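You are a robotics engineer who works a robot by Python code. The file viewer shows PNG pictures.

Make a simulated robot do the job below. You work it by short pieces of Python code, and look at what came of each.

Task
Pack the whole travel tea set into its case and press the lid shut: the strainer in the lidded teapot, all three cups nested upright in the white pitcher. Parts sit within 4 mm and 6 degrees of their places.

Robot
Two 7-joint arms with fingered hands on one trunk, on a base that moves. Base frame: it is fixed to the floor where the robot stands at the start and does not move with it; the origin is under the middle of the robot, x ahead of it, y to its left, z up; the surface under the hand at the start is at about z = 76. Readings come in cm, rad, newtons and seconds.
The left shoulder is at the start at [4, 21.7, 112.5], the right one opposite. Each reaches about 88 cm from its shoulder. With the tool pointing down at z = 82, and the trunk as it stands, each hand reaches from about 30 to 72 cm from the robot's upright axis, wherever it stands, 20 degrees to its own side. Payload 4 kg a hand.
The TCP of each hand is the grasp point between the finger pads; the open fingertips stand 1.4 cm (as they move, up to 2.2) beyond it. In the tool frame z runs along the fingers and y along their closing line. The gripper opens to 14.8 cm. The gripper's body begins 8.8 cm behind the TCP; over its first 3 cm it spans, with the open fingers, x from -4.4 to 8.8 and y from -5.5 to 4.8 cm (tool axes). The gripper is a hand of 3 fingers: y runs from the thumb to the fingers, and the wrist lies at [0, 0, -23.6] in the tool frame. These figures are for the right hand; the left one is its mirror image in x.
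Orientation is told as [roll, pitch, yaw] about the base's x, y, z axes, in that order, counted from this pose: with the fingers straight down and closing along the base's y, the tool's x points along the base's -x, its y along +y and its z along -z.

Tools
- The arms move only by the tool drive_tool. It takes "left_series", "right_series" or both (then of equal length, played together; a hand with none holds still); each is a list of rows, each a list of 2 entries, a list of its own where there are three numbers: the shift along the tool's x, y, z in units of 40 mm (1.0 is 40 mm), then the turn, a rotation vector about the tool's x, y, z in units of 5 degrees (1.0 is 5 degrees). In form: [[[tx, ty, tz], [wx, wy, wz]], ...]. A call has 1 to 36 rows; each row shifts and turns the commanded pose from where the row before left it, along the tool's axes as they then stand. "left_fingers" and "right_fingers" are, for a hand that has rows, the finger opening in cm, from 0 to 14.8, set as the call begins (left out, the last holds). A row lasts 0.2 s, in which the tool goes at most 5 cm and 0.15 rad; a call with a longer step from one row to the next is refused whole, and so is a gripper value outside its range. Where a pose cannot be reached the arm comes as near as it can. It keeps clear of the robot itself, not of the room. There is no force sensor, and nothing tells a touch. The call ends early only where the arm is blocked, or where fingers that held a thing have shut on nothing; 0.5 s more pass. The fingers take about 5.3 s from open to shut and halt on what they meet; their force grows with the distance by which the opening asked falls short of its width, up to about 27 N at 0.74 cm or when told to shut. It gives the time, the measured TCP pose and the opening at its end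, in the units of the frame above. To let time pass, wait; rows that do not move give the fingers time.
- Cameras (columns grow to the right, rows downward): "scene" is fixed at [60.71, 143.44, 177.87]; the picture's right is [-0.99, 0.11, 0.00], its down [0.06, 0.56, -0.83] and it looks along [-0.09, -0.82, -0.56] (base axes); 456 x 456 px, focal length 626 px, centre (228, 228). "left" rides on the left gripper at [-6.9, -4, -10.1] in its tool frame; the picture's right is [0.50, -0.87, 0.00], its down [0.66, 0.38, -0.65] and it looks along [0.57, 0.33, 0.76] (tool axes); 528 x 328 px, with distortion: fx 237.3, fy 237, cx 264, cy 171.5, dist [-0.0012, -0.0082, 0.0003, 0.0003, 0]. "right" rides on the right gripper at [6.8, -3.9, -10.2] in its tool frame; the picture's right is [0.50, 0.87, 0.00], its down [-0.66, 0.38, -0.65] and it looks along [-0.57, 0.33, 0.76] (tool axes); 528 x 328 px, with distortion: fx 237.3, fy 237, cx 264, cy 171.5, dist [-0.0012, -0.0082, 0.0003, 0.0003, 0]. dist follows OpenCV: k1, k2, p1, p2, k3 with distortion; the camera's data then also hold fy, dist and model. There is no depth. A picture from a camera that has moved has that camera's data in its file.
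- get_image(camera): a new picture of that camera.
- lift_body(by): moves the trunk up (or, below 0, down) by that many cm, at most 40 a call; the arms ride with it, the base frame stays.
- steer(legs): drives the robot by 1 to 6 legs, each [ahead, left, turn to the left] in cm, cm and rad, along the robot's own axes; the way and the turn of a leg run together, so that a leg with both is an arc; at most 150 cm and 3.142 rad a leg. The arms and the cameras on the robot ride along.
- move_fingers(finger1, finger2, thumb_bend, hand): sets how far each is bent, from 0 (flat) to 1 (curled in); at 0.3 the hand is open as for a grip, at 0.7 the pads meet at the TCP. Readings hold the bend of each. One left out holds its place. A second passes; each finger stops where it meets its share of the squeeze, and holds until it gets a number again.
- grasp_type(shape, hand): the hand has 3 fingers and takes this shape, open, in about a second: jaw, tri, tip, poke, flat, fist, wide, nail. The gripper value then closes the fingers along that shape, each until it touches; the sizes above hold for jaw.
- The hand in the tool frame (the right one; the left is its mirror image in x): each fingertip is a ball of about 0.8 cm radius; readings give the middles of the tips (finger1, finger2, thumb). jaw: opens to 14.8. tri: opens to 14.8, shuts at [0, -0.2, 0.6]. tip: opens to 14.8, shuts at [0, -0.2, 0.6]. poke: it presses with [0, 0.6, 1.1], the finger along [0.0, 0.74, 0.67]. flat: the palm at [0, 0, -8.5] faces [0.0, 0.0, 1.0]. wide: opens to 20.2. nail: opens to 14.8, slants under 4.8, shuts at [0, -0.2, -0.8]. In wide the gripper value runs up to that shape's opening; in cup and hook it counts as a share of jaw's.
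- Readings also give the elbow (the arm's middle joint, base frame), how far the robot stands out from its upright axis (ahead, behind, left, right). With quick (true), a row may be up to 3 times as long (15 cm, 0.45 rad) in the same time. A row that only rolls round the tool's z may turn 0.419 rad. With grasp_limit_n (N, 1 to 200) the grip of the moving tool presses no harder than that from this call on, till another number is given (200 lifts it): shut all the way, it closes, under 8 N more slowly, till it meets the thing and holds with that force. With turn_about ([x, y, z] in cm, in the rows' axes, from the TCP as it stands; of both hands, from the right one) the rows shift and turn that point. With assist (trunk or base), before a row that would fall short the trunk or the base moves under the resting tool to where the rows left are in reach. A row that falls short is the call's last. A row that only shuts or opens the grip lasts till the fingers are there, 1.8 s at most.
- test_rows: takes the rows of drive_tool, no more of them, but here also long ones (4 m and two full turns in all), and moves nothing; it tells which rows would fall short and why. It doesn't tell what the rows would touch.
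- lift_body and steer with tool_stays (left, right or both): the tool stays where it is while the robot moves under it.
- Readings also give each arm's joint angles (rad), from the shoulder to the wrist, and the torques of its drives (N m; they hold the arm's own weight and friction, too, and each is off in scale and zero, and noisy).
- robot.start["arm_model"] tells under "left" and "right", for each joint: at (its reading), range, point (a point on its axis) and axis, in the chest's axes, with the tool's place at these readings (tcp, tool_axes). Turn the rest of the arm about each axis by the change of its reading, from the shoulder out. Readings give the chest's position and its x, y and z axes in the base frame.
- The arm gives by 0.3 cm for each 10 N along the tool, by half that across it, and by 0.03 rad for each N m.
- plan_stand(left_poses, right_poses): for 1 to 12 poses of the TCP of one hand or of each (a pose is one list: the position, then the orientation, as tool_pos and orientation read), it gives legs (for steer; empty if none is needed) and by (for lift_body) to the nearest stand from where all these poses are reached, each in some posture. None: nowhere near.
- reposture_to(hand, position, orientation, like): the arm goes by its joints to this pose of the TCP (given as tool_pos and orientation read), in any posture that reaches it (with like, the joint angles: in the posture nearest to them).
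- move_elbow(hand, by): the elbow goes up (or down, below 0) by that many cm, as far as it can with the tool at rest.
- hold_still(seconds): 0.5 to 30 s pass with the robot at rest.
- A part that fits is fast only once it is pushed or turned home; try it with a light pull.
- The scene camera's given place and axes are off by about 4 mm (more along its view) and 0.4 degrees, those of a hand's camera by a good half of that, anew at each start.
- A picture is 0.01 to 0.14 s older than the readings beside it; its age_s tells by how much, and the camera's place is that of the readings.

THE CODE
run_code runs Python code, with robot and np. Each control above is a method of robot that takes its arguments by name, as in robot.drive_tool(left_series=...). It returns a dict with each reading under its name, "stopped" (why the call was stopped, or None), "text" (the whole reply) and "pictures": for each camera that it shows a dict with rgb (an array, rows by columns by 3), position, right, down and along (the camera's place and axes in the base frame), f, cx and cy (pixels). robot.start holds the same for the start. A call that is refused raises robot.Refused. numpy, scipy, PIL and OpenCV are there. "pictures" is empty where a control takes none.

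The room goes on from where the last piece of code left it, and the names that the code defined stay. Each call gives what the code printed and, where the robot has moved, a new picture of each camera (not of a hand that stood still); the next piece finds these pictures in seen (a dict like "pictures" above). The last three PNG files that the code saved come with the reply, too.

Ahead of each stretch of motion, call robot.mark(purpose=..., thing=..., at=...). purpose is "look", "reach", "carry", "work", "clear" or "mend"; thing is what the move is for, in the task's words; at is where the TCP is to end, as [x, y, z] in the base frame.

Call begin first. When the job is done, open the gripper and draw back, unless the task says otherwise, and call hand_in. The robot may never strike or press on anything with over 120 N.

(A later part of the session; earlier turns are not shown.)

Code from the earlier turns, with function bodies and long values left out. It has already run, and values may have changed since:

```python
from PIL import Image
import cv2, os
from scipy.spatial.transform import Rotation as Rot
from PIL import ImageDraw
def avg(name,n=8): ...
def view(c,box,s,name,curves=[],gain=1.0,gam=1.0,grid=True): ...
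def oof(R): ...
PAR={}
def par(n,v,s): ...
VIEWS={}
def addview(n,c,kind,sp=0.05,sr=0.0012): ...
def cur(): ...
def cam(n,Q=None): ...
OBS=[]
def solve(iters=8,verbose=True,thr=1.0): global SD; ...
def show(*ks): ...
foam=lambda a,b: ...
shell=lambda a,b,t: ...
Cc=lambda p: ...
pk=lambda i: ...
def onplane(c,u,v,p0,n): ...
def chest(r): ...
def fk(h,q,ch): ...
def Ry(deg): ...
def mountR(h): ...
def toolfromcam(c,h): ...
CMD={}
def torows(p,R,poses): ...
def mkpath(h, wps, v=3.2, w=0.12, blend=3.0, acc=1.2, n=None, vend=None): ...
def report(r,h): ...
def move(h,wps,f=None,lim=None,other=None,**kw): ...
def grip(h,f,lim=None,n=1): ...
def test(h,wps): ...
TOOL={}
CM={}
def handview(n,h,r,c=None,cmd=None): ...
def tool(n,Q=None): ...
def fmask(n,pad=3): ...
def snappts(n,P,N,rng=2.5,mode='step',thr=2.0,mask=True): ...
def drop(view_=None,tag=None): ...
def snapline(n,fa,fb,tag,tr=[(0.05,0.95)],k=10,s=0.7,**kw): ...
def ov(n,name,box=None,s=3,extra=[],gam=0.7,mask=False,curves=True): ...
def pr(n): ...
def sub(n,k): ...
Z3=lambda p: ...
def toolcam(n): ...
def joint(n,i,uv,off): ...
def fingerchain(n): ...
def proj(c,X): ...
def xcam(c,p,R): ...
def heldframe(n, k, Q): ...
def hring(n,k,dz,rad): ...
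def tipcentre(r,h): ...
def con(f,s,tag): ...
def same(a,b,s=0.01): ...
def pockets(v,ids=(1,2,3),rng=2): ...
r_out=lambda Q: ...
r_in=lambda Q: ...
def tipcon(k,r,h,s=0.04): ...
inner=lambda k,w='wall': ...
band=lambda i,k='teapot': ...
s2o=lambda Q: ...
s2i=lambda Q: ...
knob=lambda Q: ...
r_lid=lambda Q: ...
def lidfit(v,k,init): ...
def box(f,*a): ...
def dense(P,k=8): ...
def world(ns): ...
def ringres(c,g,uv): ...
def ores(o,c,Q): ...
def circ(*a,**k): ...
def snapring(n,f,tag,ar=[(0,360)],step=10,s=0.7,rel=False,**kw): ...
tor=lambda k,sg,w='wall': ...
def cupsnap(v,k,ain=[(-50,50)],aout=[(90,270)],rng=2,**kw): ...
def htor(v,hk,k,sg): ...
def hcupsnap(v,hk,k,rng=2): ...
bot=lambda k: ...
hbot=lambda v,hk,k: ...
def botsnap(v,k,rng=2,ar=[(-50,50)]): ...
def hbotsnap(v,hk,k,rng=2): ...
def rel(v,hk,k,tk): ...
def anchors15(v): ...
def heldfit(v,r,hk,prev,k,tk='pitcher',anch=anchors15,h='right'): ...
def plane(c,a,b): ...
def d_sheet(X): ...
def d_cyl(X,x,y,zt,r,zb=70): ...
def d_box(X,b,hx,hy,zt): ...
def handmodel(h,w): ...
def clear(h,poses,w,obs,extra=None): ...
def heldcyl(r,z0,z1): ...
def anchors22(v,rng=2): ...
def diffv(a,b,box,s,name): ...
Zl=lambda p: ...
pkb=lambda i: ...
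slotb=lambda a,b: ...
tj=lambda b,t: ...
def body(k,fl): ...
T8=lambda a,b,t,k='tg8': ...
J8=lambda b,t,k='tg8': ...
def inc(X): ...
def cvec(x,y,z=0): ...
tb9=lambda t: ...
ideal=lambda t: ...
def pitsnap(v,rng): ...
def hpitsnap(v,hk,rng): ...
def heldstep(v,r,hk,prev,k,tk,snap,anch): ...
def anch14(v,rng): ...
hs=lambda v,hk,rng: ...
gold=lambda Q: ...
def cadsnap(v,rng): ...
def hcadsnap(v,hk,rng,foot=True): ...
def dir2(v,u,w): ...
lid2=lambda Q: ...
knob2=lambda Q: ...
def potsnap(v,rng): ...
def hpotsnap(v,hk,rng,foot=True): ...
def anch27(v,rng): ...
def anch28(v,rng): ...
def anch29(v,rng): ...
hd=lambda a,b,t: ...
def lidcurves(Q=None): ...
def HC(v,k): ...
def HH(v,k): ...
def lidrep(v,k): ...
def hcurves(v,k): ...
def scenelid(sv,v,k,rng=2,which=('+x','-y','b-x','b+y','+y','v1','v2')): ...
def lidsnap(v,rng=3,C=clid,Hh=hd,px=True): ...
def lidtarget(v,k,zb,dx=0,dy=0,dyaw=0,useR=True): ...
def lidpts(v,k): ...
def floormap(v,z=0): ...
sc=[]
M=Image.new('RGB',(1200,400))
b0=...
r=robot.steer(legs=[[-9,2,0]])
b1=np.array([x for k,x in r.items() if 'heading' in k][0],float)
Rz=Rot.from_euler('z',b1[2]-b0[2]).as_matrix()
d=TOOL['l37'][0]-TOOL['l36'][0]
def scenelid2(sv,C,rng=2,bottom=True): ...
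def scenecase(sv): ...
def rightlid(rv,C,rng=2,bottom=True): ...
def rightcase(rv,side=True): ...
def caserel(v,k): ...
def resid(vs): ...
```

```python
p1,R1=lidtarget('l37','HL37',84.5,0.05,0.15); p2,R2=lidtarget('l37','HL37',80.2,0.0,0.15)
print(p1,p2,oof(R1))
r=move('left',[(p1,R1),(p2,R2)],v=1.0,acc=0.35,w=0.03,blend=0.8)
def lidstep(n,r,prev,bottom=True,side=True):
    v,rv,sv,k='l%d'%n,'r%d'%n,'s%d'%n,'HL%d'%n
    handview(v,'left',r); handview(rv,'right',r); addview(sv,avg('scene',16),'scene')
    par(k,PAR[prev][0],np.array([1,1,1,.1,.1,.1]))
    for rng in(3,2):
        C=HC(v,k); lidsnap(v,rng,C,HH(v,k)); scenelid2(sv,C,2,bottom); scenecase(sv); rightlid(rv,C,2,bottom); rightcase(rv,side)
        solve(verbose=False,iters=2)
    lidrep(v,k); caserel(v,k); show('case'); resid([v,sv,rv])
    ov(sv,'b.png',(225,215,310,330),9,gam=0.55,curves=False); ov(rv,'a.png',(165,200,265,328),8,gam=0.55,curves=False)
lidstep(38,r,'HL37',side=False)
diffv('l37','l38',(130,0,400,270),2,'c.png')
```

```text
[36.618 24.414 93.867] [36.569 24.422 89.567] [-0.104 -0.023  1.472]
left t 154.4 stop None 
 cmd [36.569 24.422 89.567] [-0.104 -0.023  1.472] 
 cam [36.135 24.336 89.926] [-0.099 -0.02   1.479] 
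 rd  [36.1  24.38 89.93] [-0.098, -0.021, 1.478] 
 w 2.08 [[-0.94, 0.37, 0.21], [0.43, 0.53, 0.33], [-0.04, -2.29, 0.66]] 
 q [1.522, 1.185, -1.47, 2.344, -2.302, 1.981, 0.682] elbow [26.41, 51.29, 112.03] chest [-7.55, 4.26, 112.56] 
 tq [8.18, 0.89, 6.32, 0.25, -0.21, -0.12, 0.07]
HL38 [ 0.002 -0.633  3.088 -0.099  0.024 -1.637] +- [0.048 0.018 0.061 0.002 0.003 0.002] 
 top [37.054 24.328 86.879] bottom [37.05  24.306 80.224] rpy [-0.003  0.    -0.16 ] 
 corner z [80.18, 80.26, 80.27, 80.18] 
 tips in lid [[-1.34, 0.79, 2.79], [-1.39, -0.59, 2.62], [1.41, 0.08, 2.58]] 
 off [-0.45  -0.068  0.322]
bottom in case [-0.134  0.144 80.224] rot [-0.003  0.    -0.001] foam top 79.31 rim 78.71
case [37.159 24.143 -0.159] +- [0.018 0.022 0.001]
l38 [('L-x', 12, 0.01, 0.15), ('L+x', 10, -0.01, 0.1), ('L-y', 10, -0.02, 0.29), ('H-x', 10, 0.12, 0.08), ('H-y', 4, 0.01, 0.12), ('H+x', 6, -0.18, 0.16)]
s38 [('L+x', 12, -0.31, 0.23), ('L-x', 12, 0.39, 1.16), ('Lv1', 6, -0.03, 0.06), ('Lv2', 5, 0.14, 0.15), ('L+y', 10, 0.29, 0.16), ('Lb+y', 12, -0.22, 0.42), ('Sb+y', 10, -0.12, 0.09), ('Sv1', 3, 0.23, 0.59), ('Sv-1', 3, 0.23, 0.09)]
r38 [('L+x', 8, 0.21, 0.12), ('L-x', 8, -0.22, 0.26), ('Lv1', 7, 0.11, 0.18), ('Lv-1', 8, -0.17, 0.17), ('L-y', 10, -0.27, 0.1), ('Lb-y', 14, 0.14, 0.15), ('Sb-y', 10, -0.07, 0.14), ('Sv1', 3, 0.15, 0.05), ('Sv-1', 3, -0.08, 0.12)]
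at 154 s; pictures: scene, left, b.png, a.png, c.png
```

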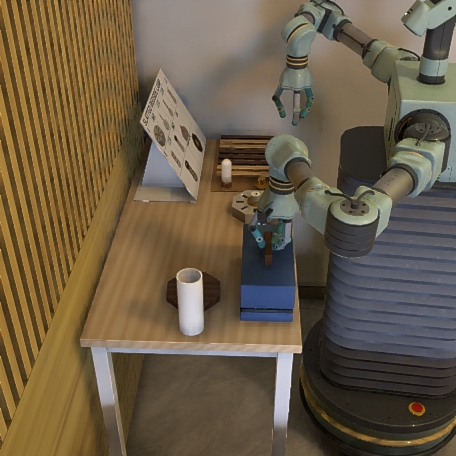

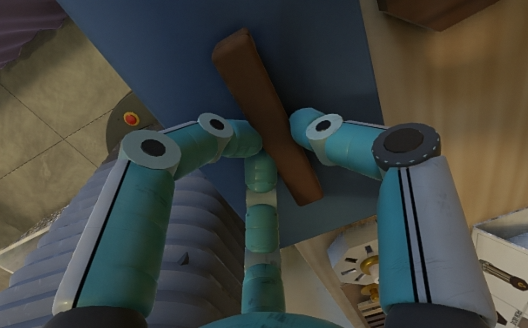

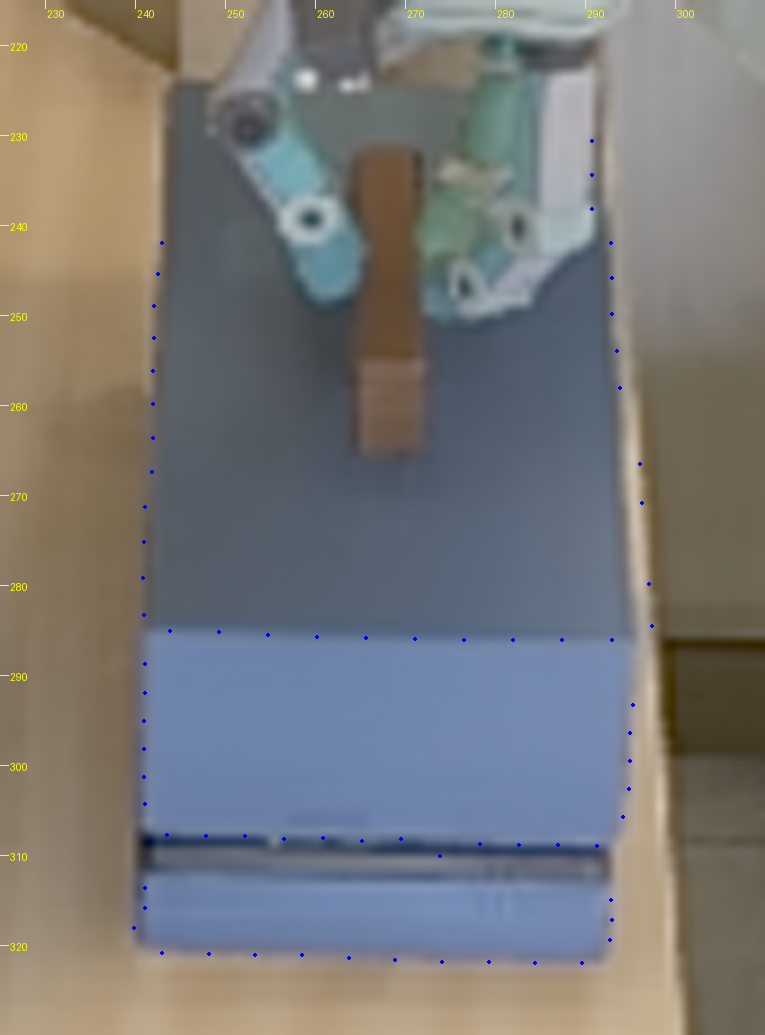

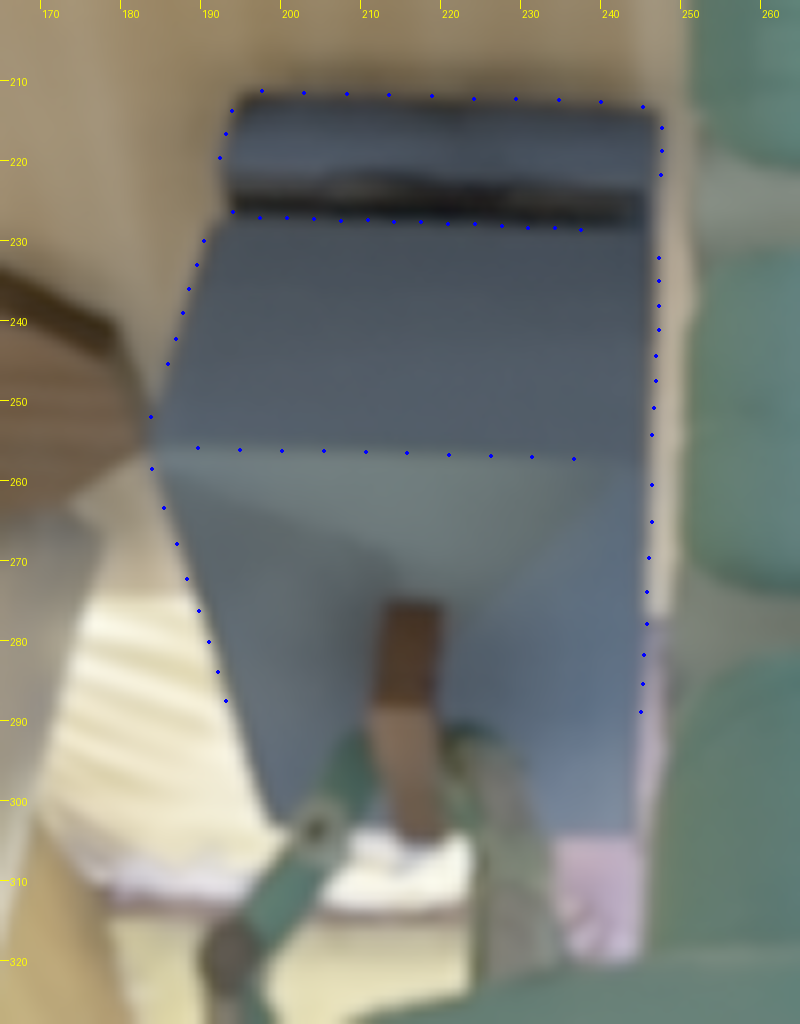

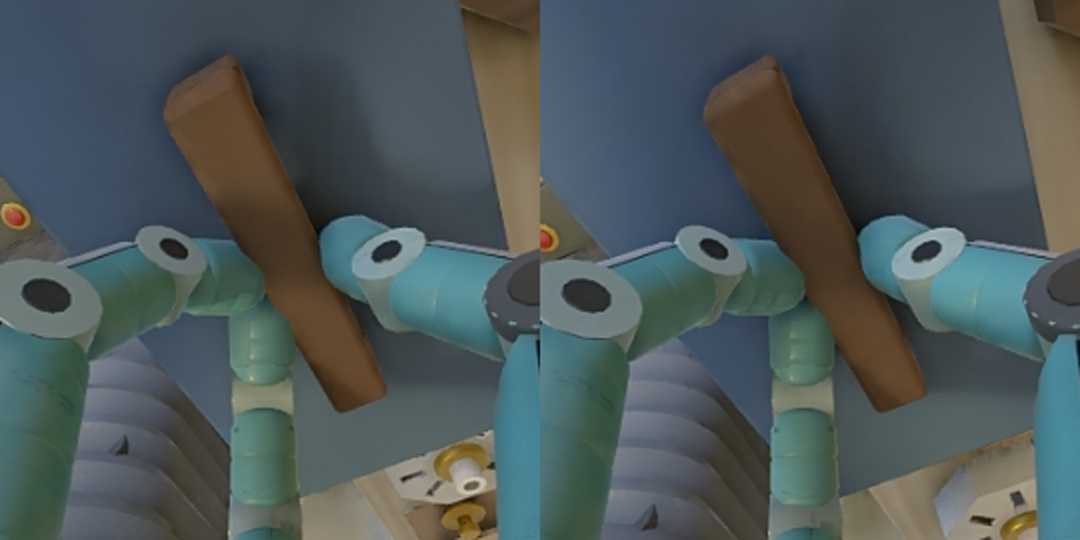

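```python
def far(n):
    v,rv,sv,k='l%d'%n,'r%d'%n,'s%d'%n,'HL%d'%n; C=HC(v,k);Hh=HH(v,k)
    snapline(sv,C(-1,1,1),C(-1,-1,1),'L-x',tr=[(0.03,0.68)],k=12,rng=1.0,thr=4)
    snapline(sv,C(-1,-1,1),C(1,-1,1),'L-y',tr=[(0.32,0.46),(0.88,0.93)],k=3,rng=1.5,thr=4)
    snapline(rv,C(-1,1,1),C(1,1,1),'L+y',tr=[(0.05,0.17),(0.62,0.72)],k=3,rng=1.5,thr=4,mask=False)
    snapline(sv,Hh(-1,-1,2),Hh(1,-1,2),'H-y',tr=[(0.3,0.7)],k=3,rng=1.5,thr=3)
    snapline(rv,Hh(-1,-1,2),Hh(1,-1,2),'H-y',tr=[(0.3,0.7)],k=3,rng=1.5,thr=3,mask=False)
far(38)
con(lambda Q:(Q['HL38']-Q['HL37'])/[.02,.02,.02,.002,.002,.002],1,'hold')
solve(verbose=False,iters=3); lidrep('l38','HL38'); caserel('l38','HL38'); resid(['l38','s38','r38']); show('clidd','clidh','shell','foam','hdl')
ov('s38','b.png',(225,215,310,330),9,gam=0.55); ov('r38','a.png',(165,200,265,328),8,gam=0.55)
```

```text
HL38 [-0.029 -0.636  3.071 -0.099  0.025 -1.638] +- [0.041 0.018 0.059 0.002 0.002 0.002] 
 top [37.05  24.324 86.918] bottom [37.041 24.296 80.252] rpy [-0.004  0.001 -0.161] 
 corner z [80.19, 80.3, 80.31, 80.2] 
 tips in lid [[-1.34, 0.75, 2.77], [-1.39, -0.62, 2.6], [1.41, 0.04, 2.56]] 
 off [-0.458 -0.102  0.342]
bottom in case [-0.141  0.131 80.252] rot [-0.004  0.001 -0.002] foam top 79.31 rim 78.7
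l38 [('L-x', 12, -0.01, 0.13), ('L+x', 10, 0.03, 0.1), ('L-y', 10, -0.12, 0.29), ('H-x', 10, 0.1, 0.14), ('H-y', 4, 0.08, 0.12), ('H+x', 6, -0.2, 0.16)]
s38 [('L+x', 12, -0.31, 0.22), ('Lv1', 6, 0.02, 0.06), ('Lv2', 5, 0.21, 0.15), ('L+y', 10, 0.21, 0.16), ('Lb+y', 12, -0.28, 0.42), ('Sb+y', 10, -0.12, 0.09), ('Sv1', 3, 0.24, 0.59), ('Sv-1', 3, 0.24, 0.09), ('L-x', 12, 0.14, 0.12), ('L-y', 6, 0.11, 0.25), ('H-y', 3, 0.37, 0.05)]
r38 [('L+x', 8, 0.13, 0.12), ('L-x', 8, -0.22, 0.24), ('Lv1', 7, 0.15, 0.17), ('Lv-1', 8, -0.1, 0.17), ('L-y', 10, -0.07, 0.12), ('Lb-y', 14, 0.23, 0.14), ('Sb-y', 10, -0.08, 0.14), ('Sv1', 3, 0.12, 0.05), ('Sv-1', 3, -0.1, 0.13), ('L+y', 5, -0.21, 0.19), ('H-y', 1, -0.87, 0.0)]
clidd [ 6.108 12.226] +- [0.01  0.027]
clidh [6.666] +- [0.031]
shell [ 6.08  12.199  2.757] +- [0.019 0.04  0.066]
foam [ 5.776 11.956  3.36 ] +- [0.011 0.018 0.026]
hdl [0.878 4.925 2.897 0.352 1.   ] +- [0.009 0.055 0.046 0.096 0.3  ]
at 154 s; pictures: b.png, a.png
```

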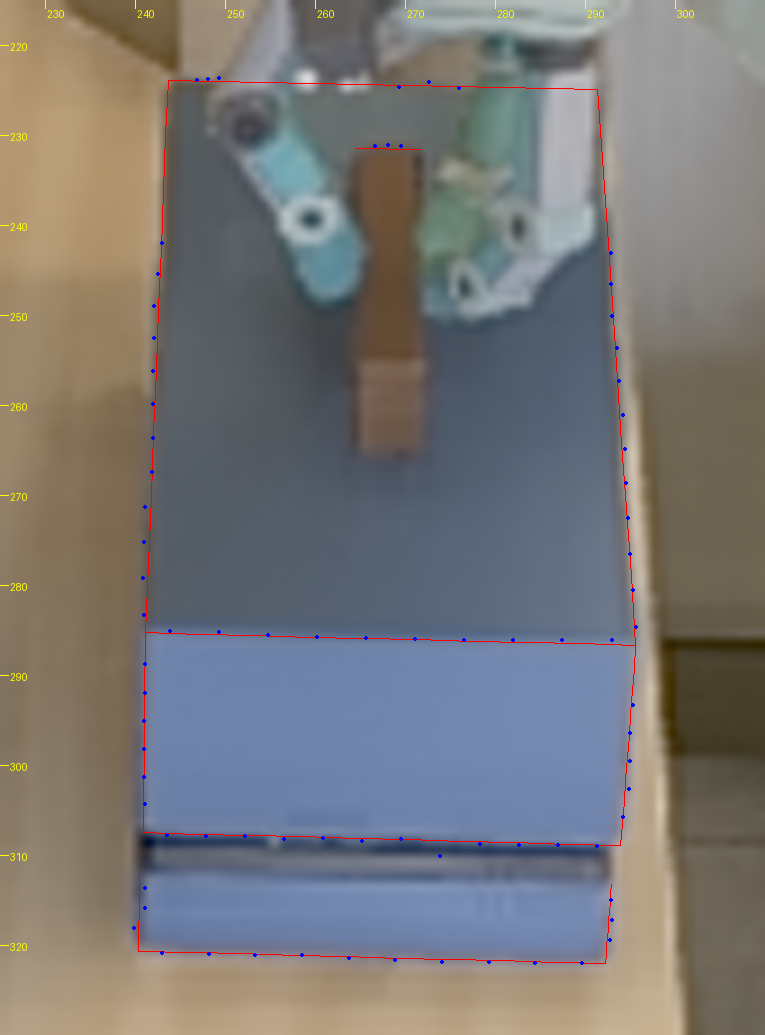

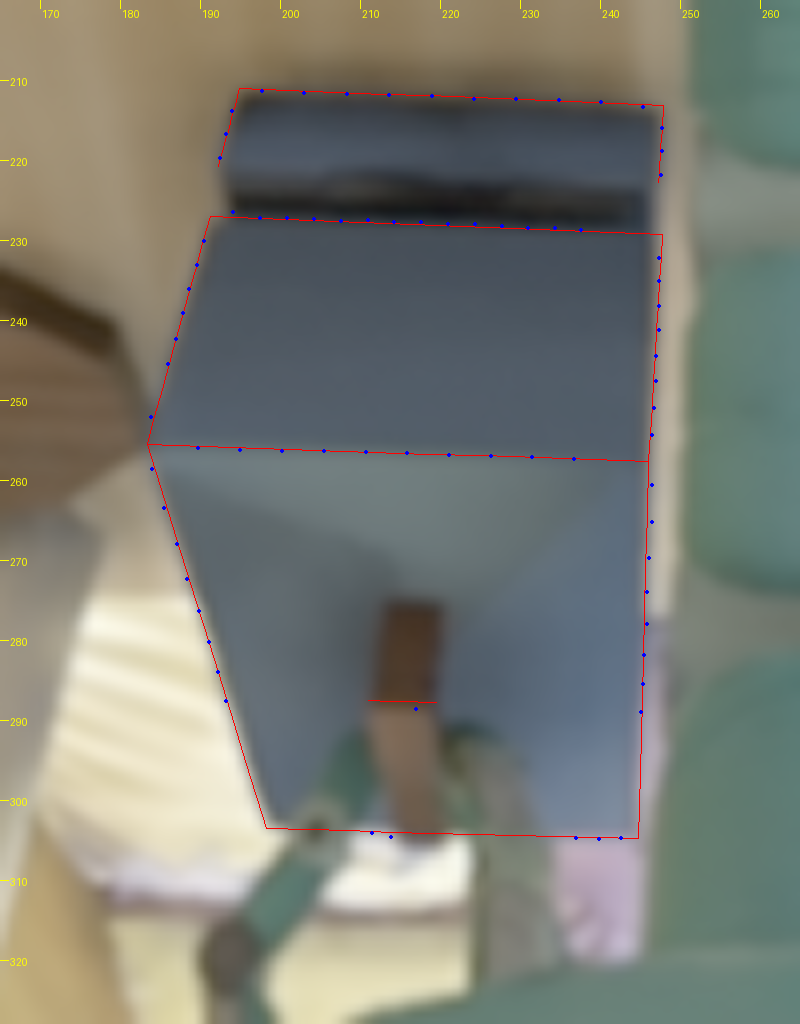

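```python
p1,R1=lidtarget('l38','HL38',79.6)
r=move('left',[(p1,R1)],v=0.4,acc=0.25,w=0.02)
def lidstep(n,r,prev,bottom=True,hold=None):
    v,rv,sv,k='l%d'%n,'r%d'%n,'s%d'%n,'HL%d'%n
    handview(v,'left',r); handview(rv,'right',r); addview(sv,avg('scene',16),'scene')
    par(k,PAR[prev][0],np.array([1,1,1,.1,.1,.1]))
    if hold: con(lambda Q:(Q[k]-Q[prev])/(hold*np.array([1,1,1,.1,.1,.1])),1,'hold')
    for rng in(3,2):
        C=HC(v,k); lidsnap(v,rng,C,HH(v,k)); scenelid2(sv,C,2,bottom); scenecase(sv); rightlid(rv,C,2,bottom); rightcase(rv,False); far(n)
        solve(verbose=False,iters=2)
    lidrep(v,k); caserel(v,k); show('case'); resid([v,sv,rv])
    ov(sv,'b.png',(225,215,310,330),9,gam=0.55,curves=False); ov(rv,'a.png',(165,200,265,328),8,gam=0.55,curves=False)
lidstep(39,r,'HL38',hold=0.04)
diffv('l38','l39',(130,0,400,270),2,'c.png')
```

```text
left t 155.6 stop None 
 cmd [36.673 24.227 88.914] [-0.105 -0.027  1.474] 
 cam [36.276 24.233 89.166] [-0.098 -0.03   1.479] 
 rd  [36.26 24.18 89.33] [-0.097, -0.031, 1.478] 
 w 2.08 [[-0.94, 0.37, 0.21], [0.43, 0.53, 0.33], [-0.04, -2.29, 0.66]] 
 q [1.506, 1.175, -1.48, 2.339, -2.321, 1.976, 0.693] elbow [26.81, 50.75, 111.86] chest [-7.54, 4.25, 112.56] 
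 tq [7.75, 0.08, 6.66, -0.04, -0.15, -0.05, 0.08]
HL39 [-0.007 -0.631  3.089 -0.1    0.026 -1.638] +- [0.041 0.018 0.059 0.002 0.002 0.002] 
 top [37.172 24.226 86.236] bottom [37.156 24.257 79.575] rpy [ 0.004  0.003 -0.161] 
 corner z [79.61, 79.51, 79.54, 79.64] 
 tips in lid [[-1.34, 0.77, 2.79], [-1.39, -0.6, 2.62], [1.41, 0.06, 2.58]] 
 off [-0.434 -0.013  0.333]
bottom in case [-0.021  0.112 79.575] rot [ 0.004  0.003 -0.003] foam top 79.31 rim 78.71
case [37.159 24.142 -0.159] +- [0.017 0.021 0.001]
l39 [('L-x', 12, -0.01, 0.15), ('L+x', 10, 0.06, 0.09), ('L-y', 10, -0.0, 0.22), ('H-x', 10, 0.06, 0.13), ('H-y', 4, 0.04, 0.11), ('H+x', 6, -0.21, 0.16)]
s39 [('L+x', 12, -0.37, 0.25), ('Lv1', 6, 0.21, 0.06), ('Lv2', 6, 0.19, 0.18), ('L+y', 10, 0.02, 0.05), ('Lb+y', 8, -0.22, 0.51), ('Sb+y', 10, -0.08, 0.09), ('Sv1', 3, 0.23, 0.59), ('Sv-1', 3, 0.26, 0.05), ('L-x', 12, 0.07, 0.15), ('L-y', 5, 0.05, 0.21), ('H-y', 3, -0.11, 0.0)]
r39 [('L+x', 8, 0.31, 0.62), ('L-x', 8, -0.28, 0.43), ('Lv1', 7, 0.19, 0.1), ('Lv-1', 8, -0.27, 0.2), ('L-y', 10, 0.17, 0.1), ('Lb-y', 10, 0.12, 0.28), ('Sb-y', 10, 0.01, 0.13), ('Sv1', 3, 0.22, 0.05), ('Sv-1', 3, -0.01, 0.14), ('L+y', 6, -0.01, 0.33), ('H-y', 3, -0.41, 0.05)]
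at 156 s; pictures: scene, left, b.png, a.png, c.png
```

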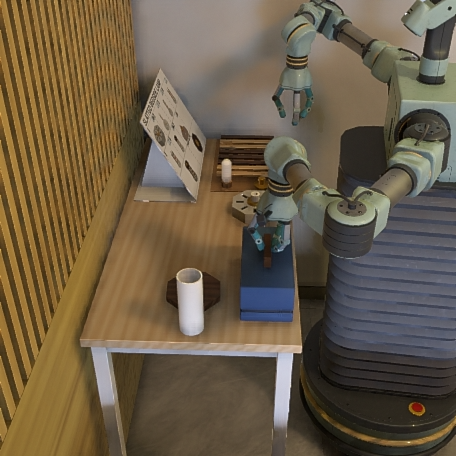

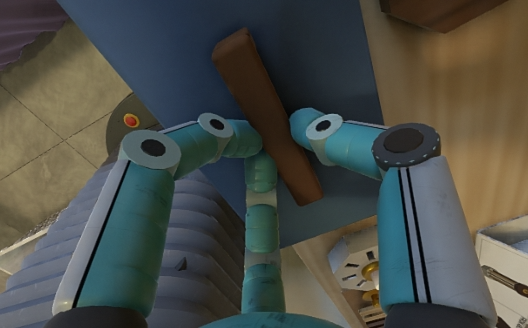

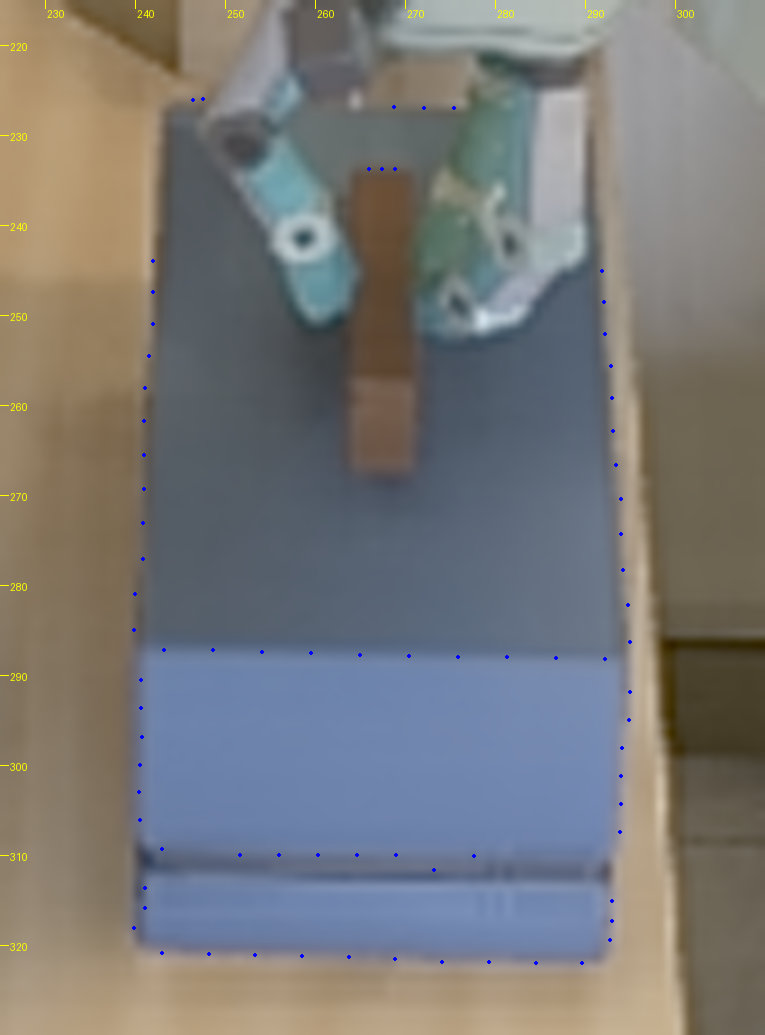

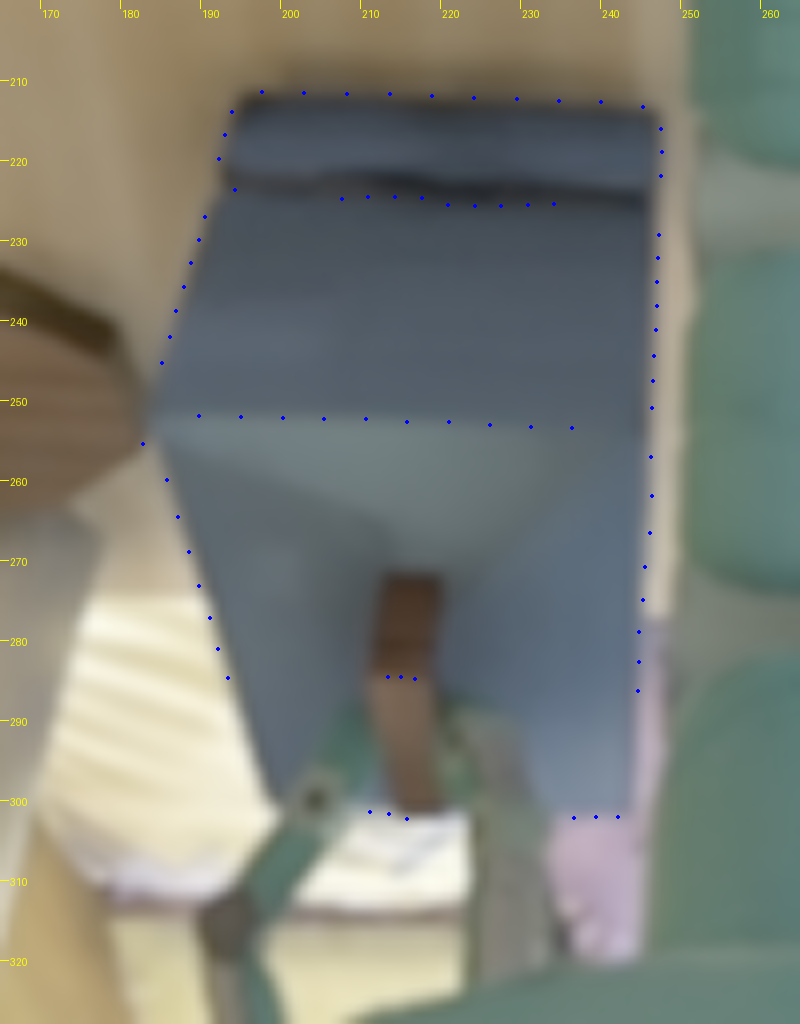

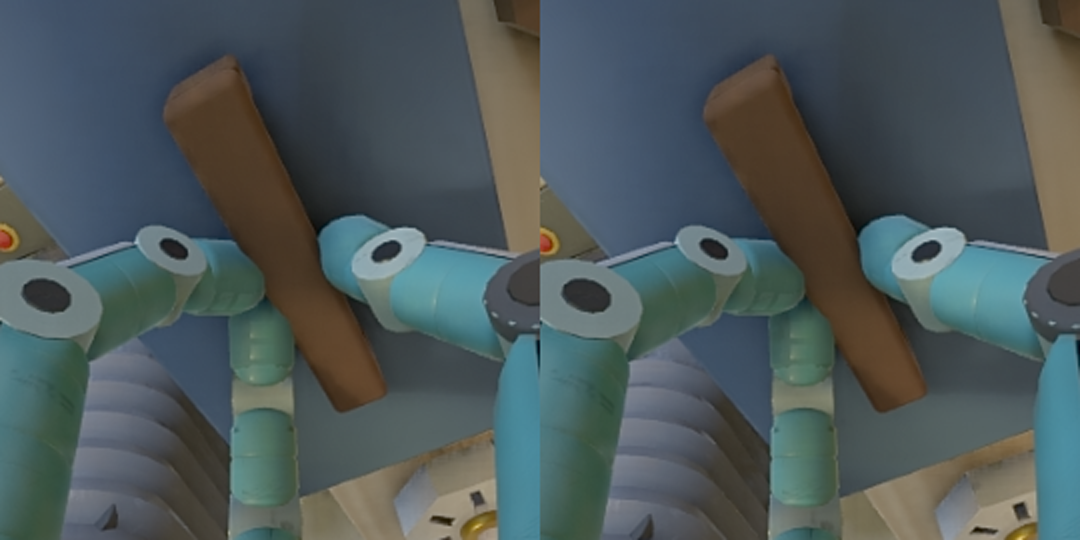

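```python
c0=CMD['left'][0]+cvec(0.02,-0.10,0); Rn=Rot.from_euler('z',0.002).as_matrix()@CMD['left'][1]
r=move('left',[(c0+[0,0,-0.1],Rn),(c0+[0,0,-0.85],Rn)],v=0.25,acc=0.2,blend=0.05)
lidstep(40,r,'HL39',bottom=False)
diffv('l39','l40',(130,0,400,270),2,'c.png')
```

```text
left t 157.0 stop None 
 cmd [36.677 24.125 88.064] [-0.105 -0.027  1.476] 
 cam [36.262 24.049 88.436] [-0.099 -0.029  1.478] 
 rd  [36.16 24.05 88.63] [-0.097, -0.031, 1.477] 
 w 2.08 [[-0.94, 0.37, 0.21], [0.43, 0.53, 0.33], [-0.04, -2.29, 0.66]] 
 q [1.487, 1.169, -1.485, 2.339, -2.335, 1.96, 0.703] elbow [26.79, 51.03, 111.35] chest [-7.57, 4.25, 112.56] 
 tq [7.51, 0.93, 6.05, 0.22, -0.17, -0.11, -0.03]
HL40 [ 0.013 -0.628  3.088 -0.101  0.03  -1.639] +- [0.048 0.018 0.059 0.002 0.002 0.002] 
 top [37.16  24.062 85.514] bottom [37.139 24.066 78.86 ] rpy [ 0.     0.003 -0.162] 
 corner z [78.84, 78.84, 78.88, 78.88] 
 tips in lid [[-1.34, 0.78, 2.79], [-1.39, -0.59, 2.61], [1.41, 0.07, 2.58]] 
 off [-0.448 -0.055  0.461]
bottom in case [-0.006 -0.076 78.86 ] rot [ 0.     0.003 -0.004] foam top 79.3 rim 78.71
case [37.157 24.14  -0.159] +- [0.017 0.021 0.001]
l40 [('L-x', 12, 0.09, 0.57), ('L+x', 10, 0.05, 0.1), ('L-y', 10, -0.02, 0.16), ('H-x', 10, 0.06, 0.16), ('H-y', 4, 0.07, 0.07), ('H+x', 6, -0.19, 0.16)]
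s40 [('L+x', 12, -0.33, 0.23), ('Lv1', 6, 0.2, 0.06), ('Lv2', 6, 0.15, 0.2), ('L+y', 10, 0.11, 0.14), ('Sb+y', 10, -0.07, 0.1), ('Sv1', 3, 0.63, 0.05), ('Sv-1', 3, 0.26, 0.05), ('L-x', 12, 0.01, 0.14), ('L-y', 6, -0.23, 0.26), ('H-y', 3, -0.17, 0.08)]
r40 [('L+x', 8, 0.29, 0.59), ('L-x', 8, -0.25, 0.4), ('Lv1', 8, 0.14, 0.07), ('Lv-1', 8, -0.21, 0.23), ('L-y', 10, 0.22, 0.15), ('Sb-y', 10, 0.03, 0.13), ('Sv1', 3, 0.16, 0.05), ('Sv-1', 3, -0.04, 0.09), ('L+y', 6, 0.13, 0.28), ('H-y', 3, -0.43, 0.05)]
at 157 s; pictures: scene, left, b.png, a.png, c.png
```

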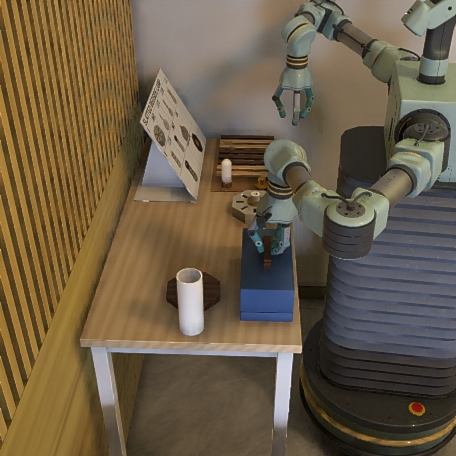

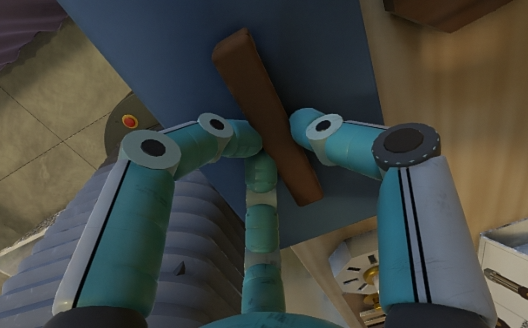

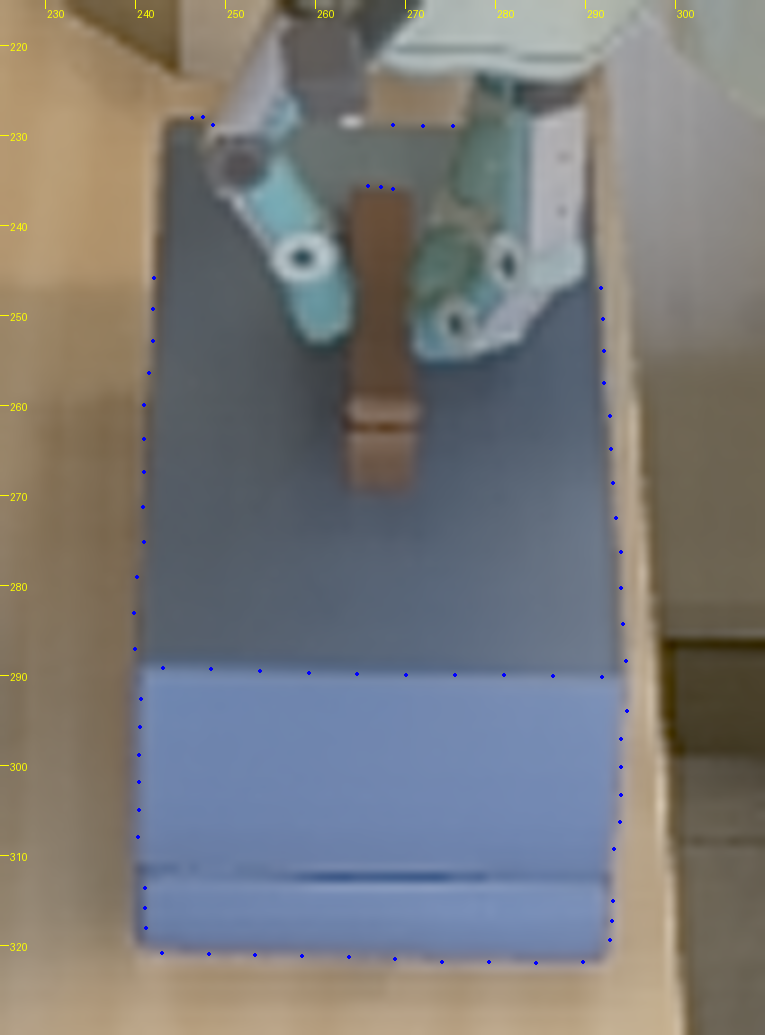

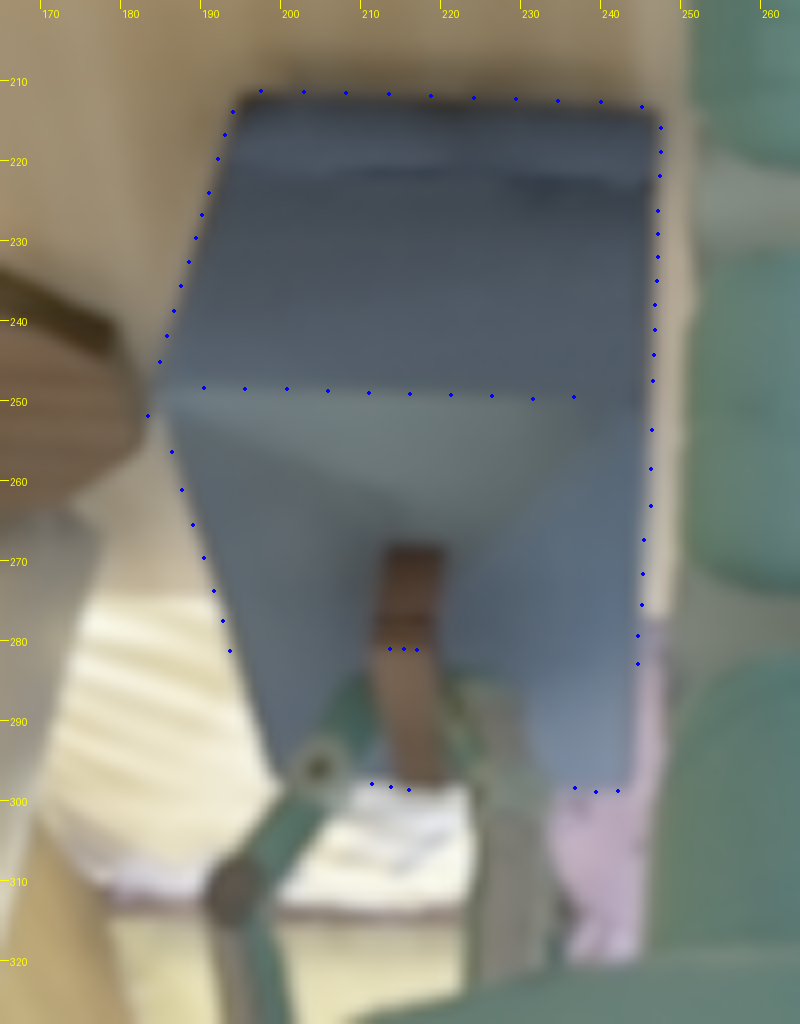

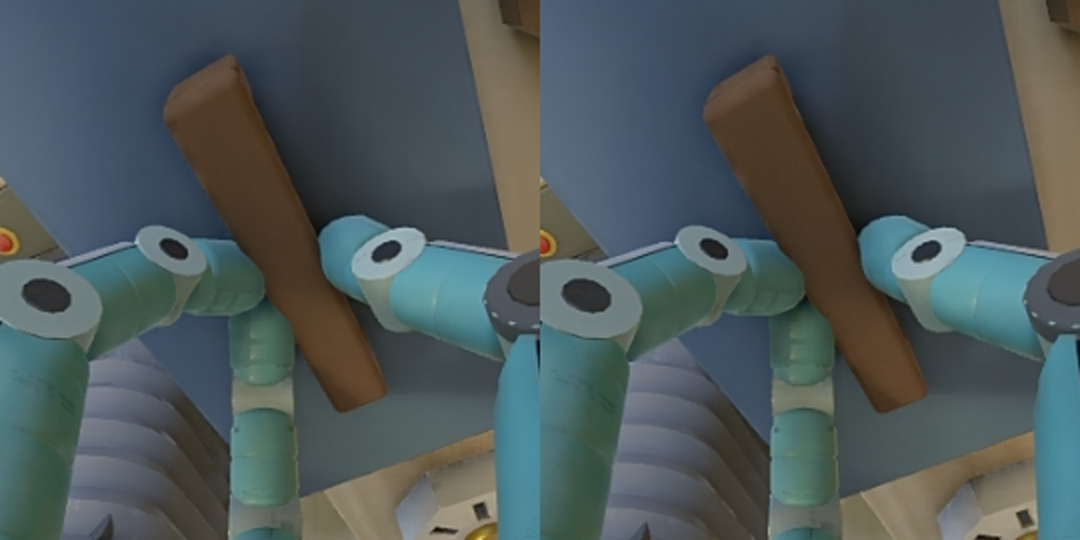

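```python
robot.mark(purpose='work',thing='case lid (press it shut)',at=[float(x) for x in tool('l40')[0]-[0,0,0.2]])
cseat=CMD['left'][0].copy()
r=move('left',[(cseat+cvec(0,0.05,0)+[0,0,-0.6],None)],v=0.2,acc=0.2)
lidstep(41,r,'HL40',bottom=False)
diffv('l40','l41',(130,0,400,270),2,'c.png')
```

```text
left t 157.9 stop None 
 cmd [36.685 24.174 87.464] [-0.105 -0.027  1.476] 
 cam [36.379 24.026 88.25 ] [-0.103 -0.03   1.48 ] 
 rd  [36.13 23.96 88.39] [-0.102, -0.03, 1.479] 
 w 2.17 [[-0.94, 0.37, 0.21], [0.44, 0.44, 0.34], [-0.06, -2.22, 0.62]] 
 q [1.48, 1.171, -1.487, 2.337, -2.342, 1.953, 0.707] elbow [26.89, 51.02, 111.25] chest [-7.8, 4.21, 112.52] 
 tq [4.95, 0.48, 3.61, -0.28, -0.06, -0.29, -0.01]
HL41 [ 0.001 -0.613  2.982 -0.107  0.03  -1.64 ] +- [0.047 0.017 0.058 0.002 0.002 0.002] 
 top [37.173 24.01  85.458] bottom [37.144 24.01  78.808] rpy [-0.001  0.004 -0.162] 
 corner z [78.77, 78.79, 78.84, 78.83] 
 tips in lid [[-1.33, 0.77, 2.68], [-1.29, -0.61, 2.5], [1.34, 0.08, 2.52]] 
 off [-0.431 -0.166  0.896]
bottom in case [ 0.009 -0.127 78.808] rot [-0.001  0.004 -0.003] foam top 79.3 rim 78.71
case [37.156 24.137 -0.159] +- [0.017 0.021 0.001]
l41 [('L-x', 14, -0.02, 0.12), ('L+x', 10, 0.08, 0.08), ('L-y', 10, -0.03, 0.16), ('H-x', 10, 0.04, 0.23), ('H-y', 4, 0.08, 0.12), ('H+x', 6, -0.19, 0.16)]
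s41 [('L+x', 12, -0.31, 0.27), ('Lv1', 6, 0.16, 0.08), ('Lv2', 6, 0.09, 0.17), ('L+y', 10, 0.1, 0.1), ('Sb+y', 10, -0.06, 0.11), ('Sv1', 3, 0.57, 0.05), ('Sv-1', 3, 0.27, 0.05), ('L-x', 12, 0.02, 0.12), ('L-y', 6, -0.02, 0.28), ('H-y', 3, -0.24, 0.0)]
r41 [('L+x', 8, 0.26, 0.49), ('L-x', 8, -0.36, 0.4), ('Lv1', 8, 0.09, 0.1), ('Lv-1', 8, -0.13, 0.21), ('L-y', 10, 0.08, 0.13), ('Sb-y', 10, 0.05, 0.13), ('Sv1', 3, 0.29, 0.08), ('Sv-1', 3, 0.07, 0.12), ('L+y', 6, 0.12, 0.29), ('H-y', 3, -0.47, 0.0)]
at 158 s; pictures: scene, b.png, a.png, c.png
```

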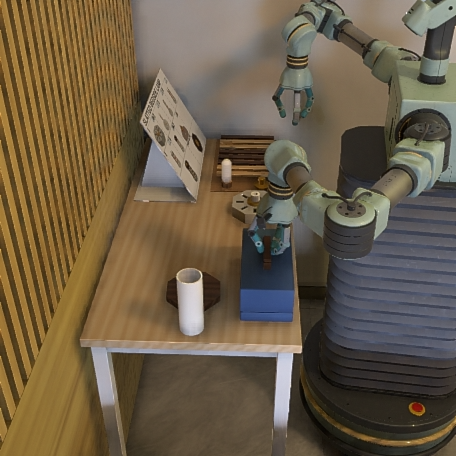

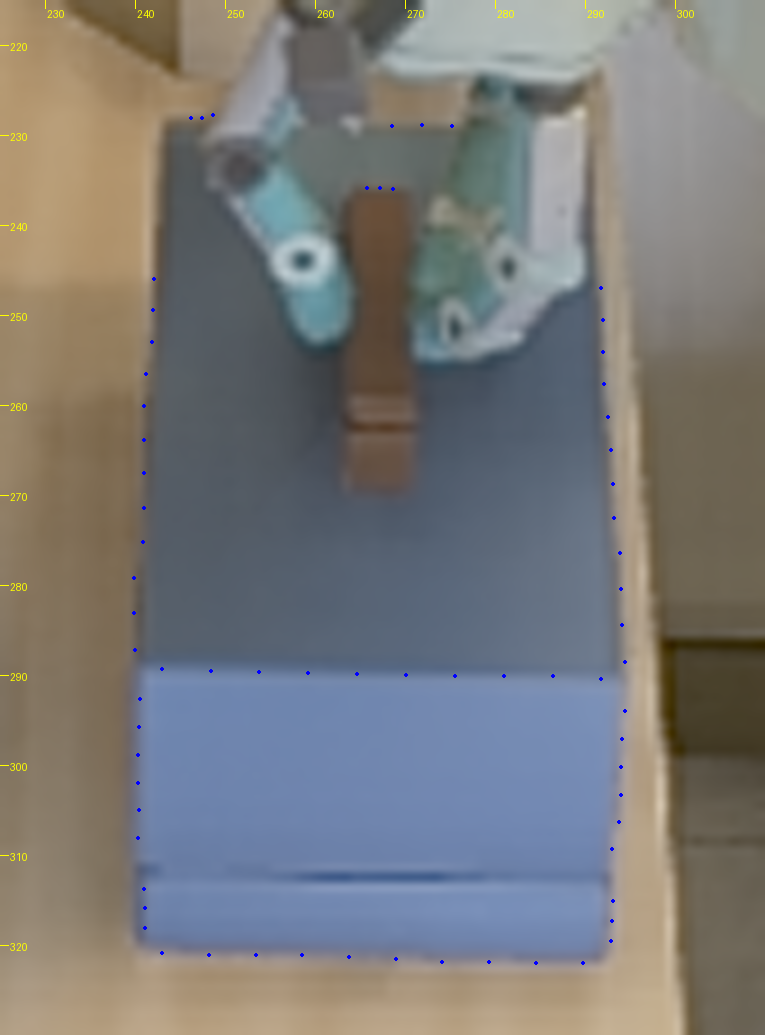

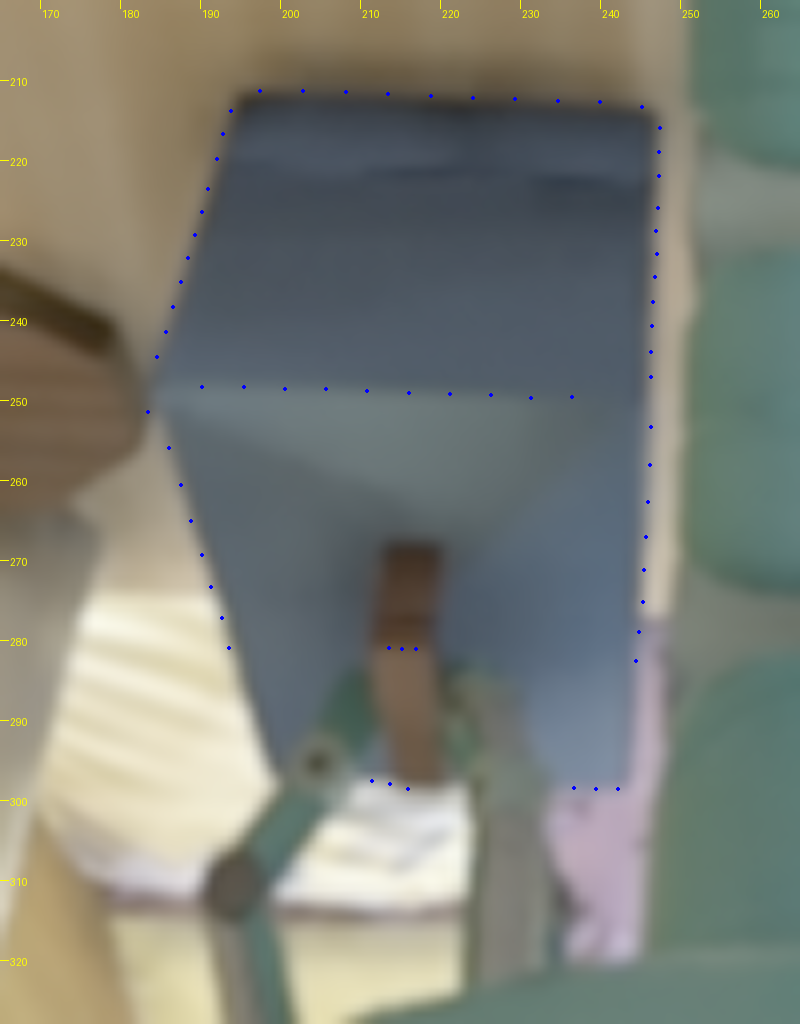

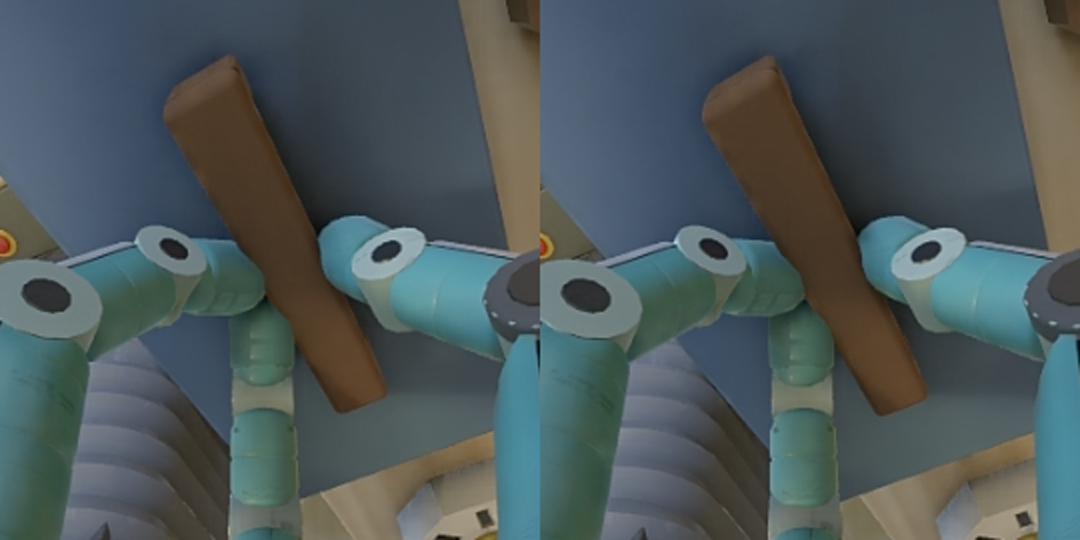

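```python
r=move('left',[(CMD['left'][0]+cvec(0,0.05,0)+[0,0,-0.6],None)],v=0.2,acc=0.2)
lidstep(42,r,'HL41',bottom=False)
diffv('l41','l42',(130,0,400,270),2,'c.png')
```

```text
left t 159.1 stop None 
 cmd [36.693 24.224 86.864] [-0.105 -0.027  1.476] 
 cam [36.344 24.054 88.003] [-0.109 -0.03   1.481] 
 rd  [36.24 24.08 88.1 ] [-0.111, -0.028, 1.481] 
 w 2.27 [[-0.79, 0.62, 0.11], [0.35, 0.74, 0.09], [0.01, -2.06, 0.44]] 
 q [1.47, 1.171, -1.487, 2.339, -2.354, 1.943, 0.712] elbow [26.71, 51.1, 111.07] chest [-7.83, 4.18, 112.51] 
 tq [3.43, 0.03, 0.91, 0.43, 0.27, -0.11, 0.01]
HL42 [ 0.046 -0.461  2.83  -0.113  0.03  -1.642] +- [0.049 0.019 0.059 0.004 0.002 0.002] 
 top [37.142 24.039 85.343] bottom [37.124 24.032 78.695] rpy [-0.001  0.002 -0.163] 
 corner z [78.66, 78.7, 78.73, 78.69] 
 tips in lid [[-1.43, 0.65, 2.6], [-1.47, -0.49, 2.58], [1.32, 0.05, 2.56]] 
 off [-0.321 -0.15   1.241]
bottom in case [-0.011 -0.105 78.695] rot [-0.001  0.003 -0.004] foam top 79.3 rim 78.71
case [37.152 24.134 -0.159] +- [0.017 0.021 0.001]
l42 [('L-x', 4, -0.19, 0.43), ('L+x', 11, 0.05, 0.16), ('L-y', 10, 0.04, 0.13), ('H-x', 5, 0.06, 0.12), ('H-y', 4, -0.03, 0.06)]
s42 [('L+x', 12, -0.33, 0.23), ('Lv1', 6, 0.18, 0.07), ('Lv2', 6, 0.0, 0.13), ('L+y', 10, 0.1, 0.09), ('Sb+y', 10, -0.03, 0.1), ('Sv1', 3, 0.54, 0.05), ('Sv-1', 3, 0.17, 0.05), ('L-x', 12, 0.01, 0.14), ('L-y', 6, -0.27, 0.48), ('H-y', 3, 0.1, 0.01)]
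r42 [('L+x', 8, 0.25, 0.56), ('L-x', 8, -0.23, 0.38), ('Lv1', 8, 0.09, 0.1), ('Lv-1', 8, -0.12, 0.18), ('L-y', 10, 0.24, 0.08), ('Sb-y', 10, 0.12, 0.14), ('Sv1', 3, 0.22, 0.05), ('Sv-1', 3, -0.01, 0.08), ('L+y', 6, -0.14, 0.22), ('H-y', 3, -0.28, 0.14)]
at 159 s; pictures: scene, left, b.png, a.png, c.png
```

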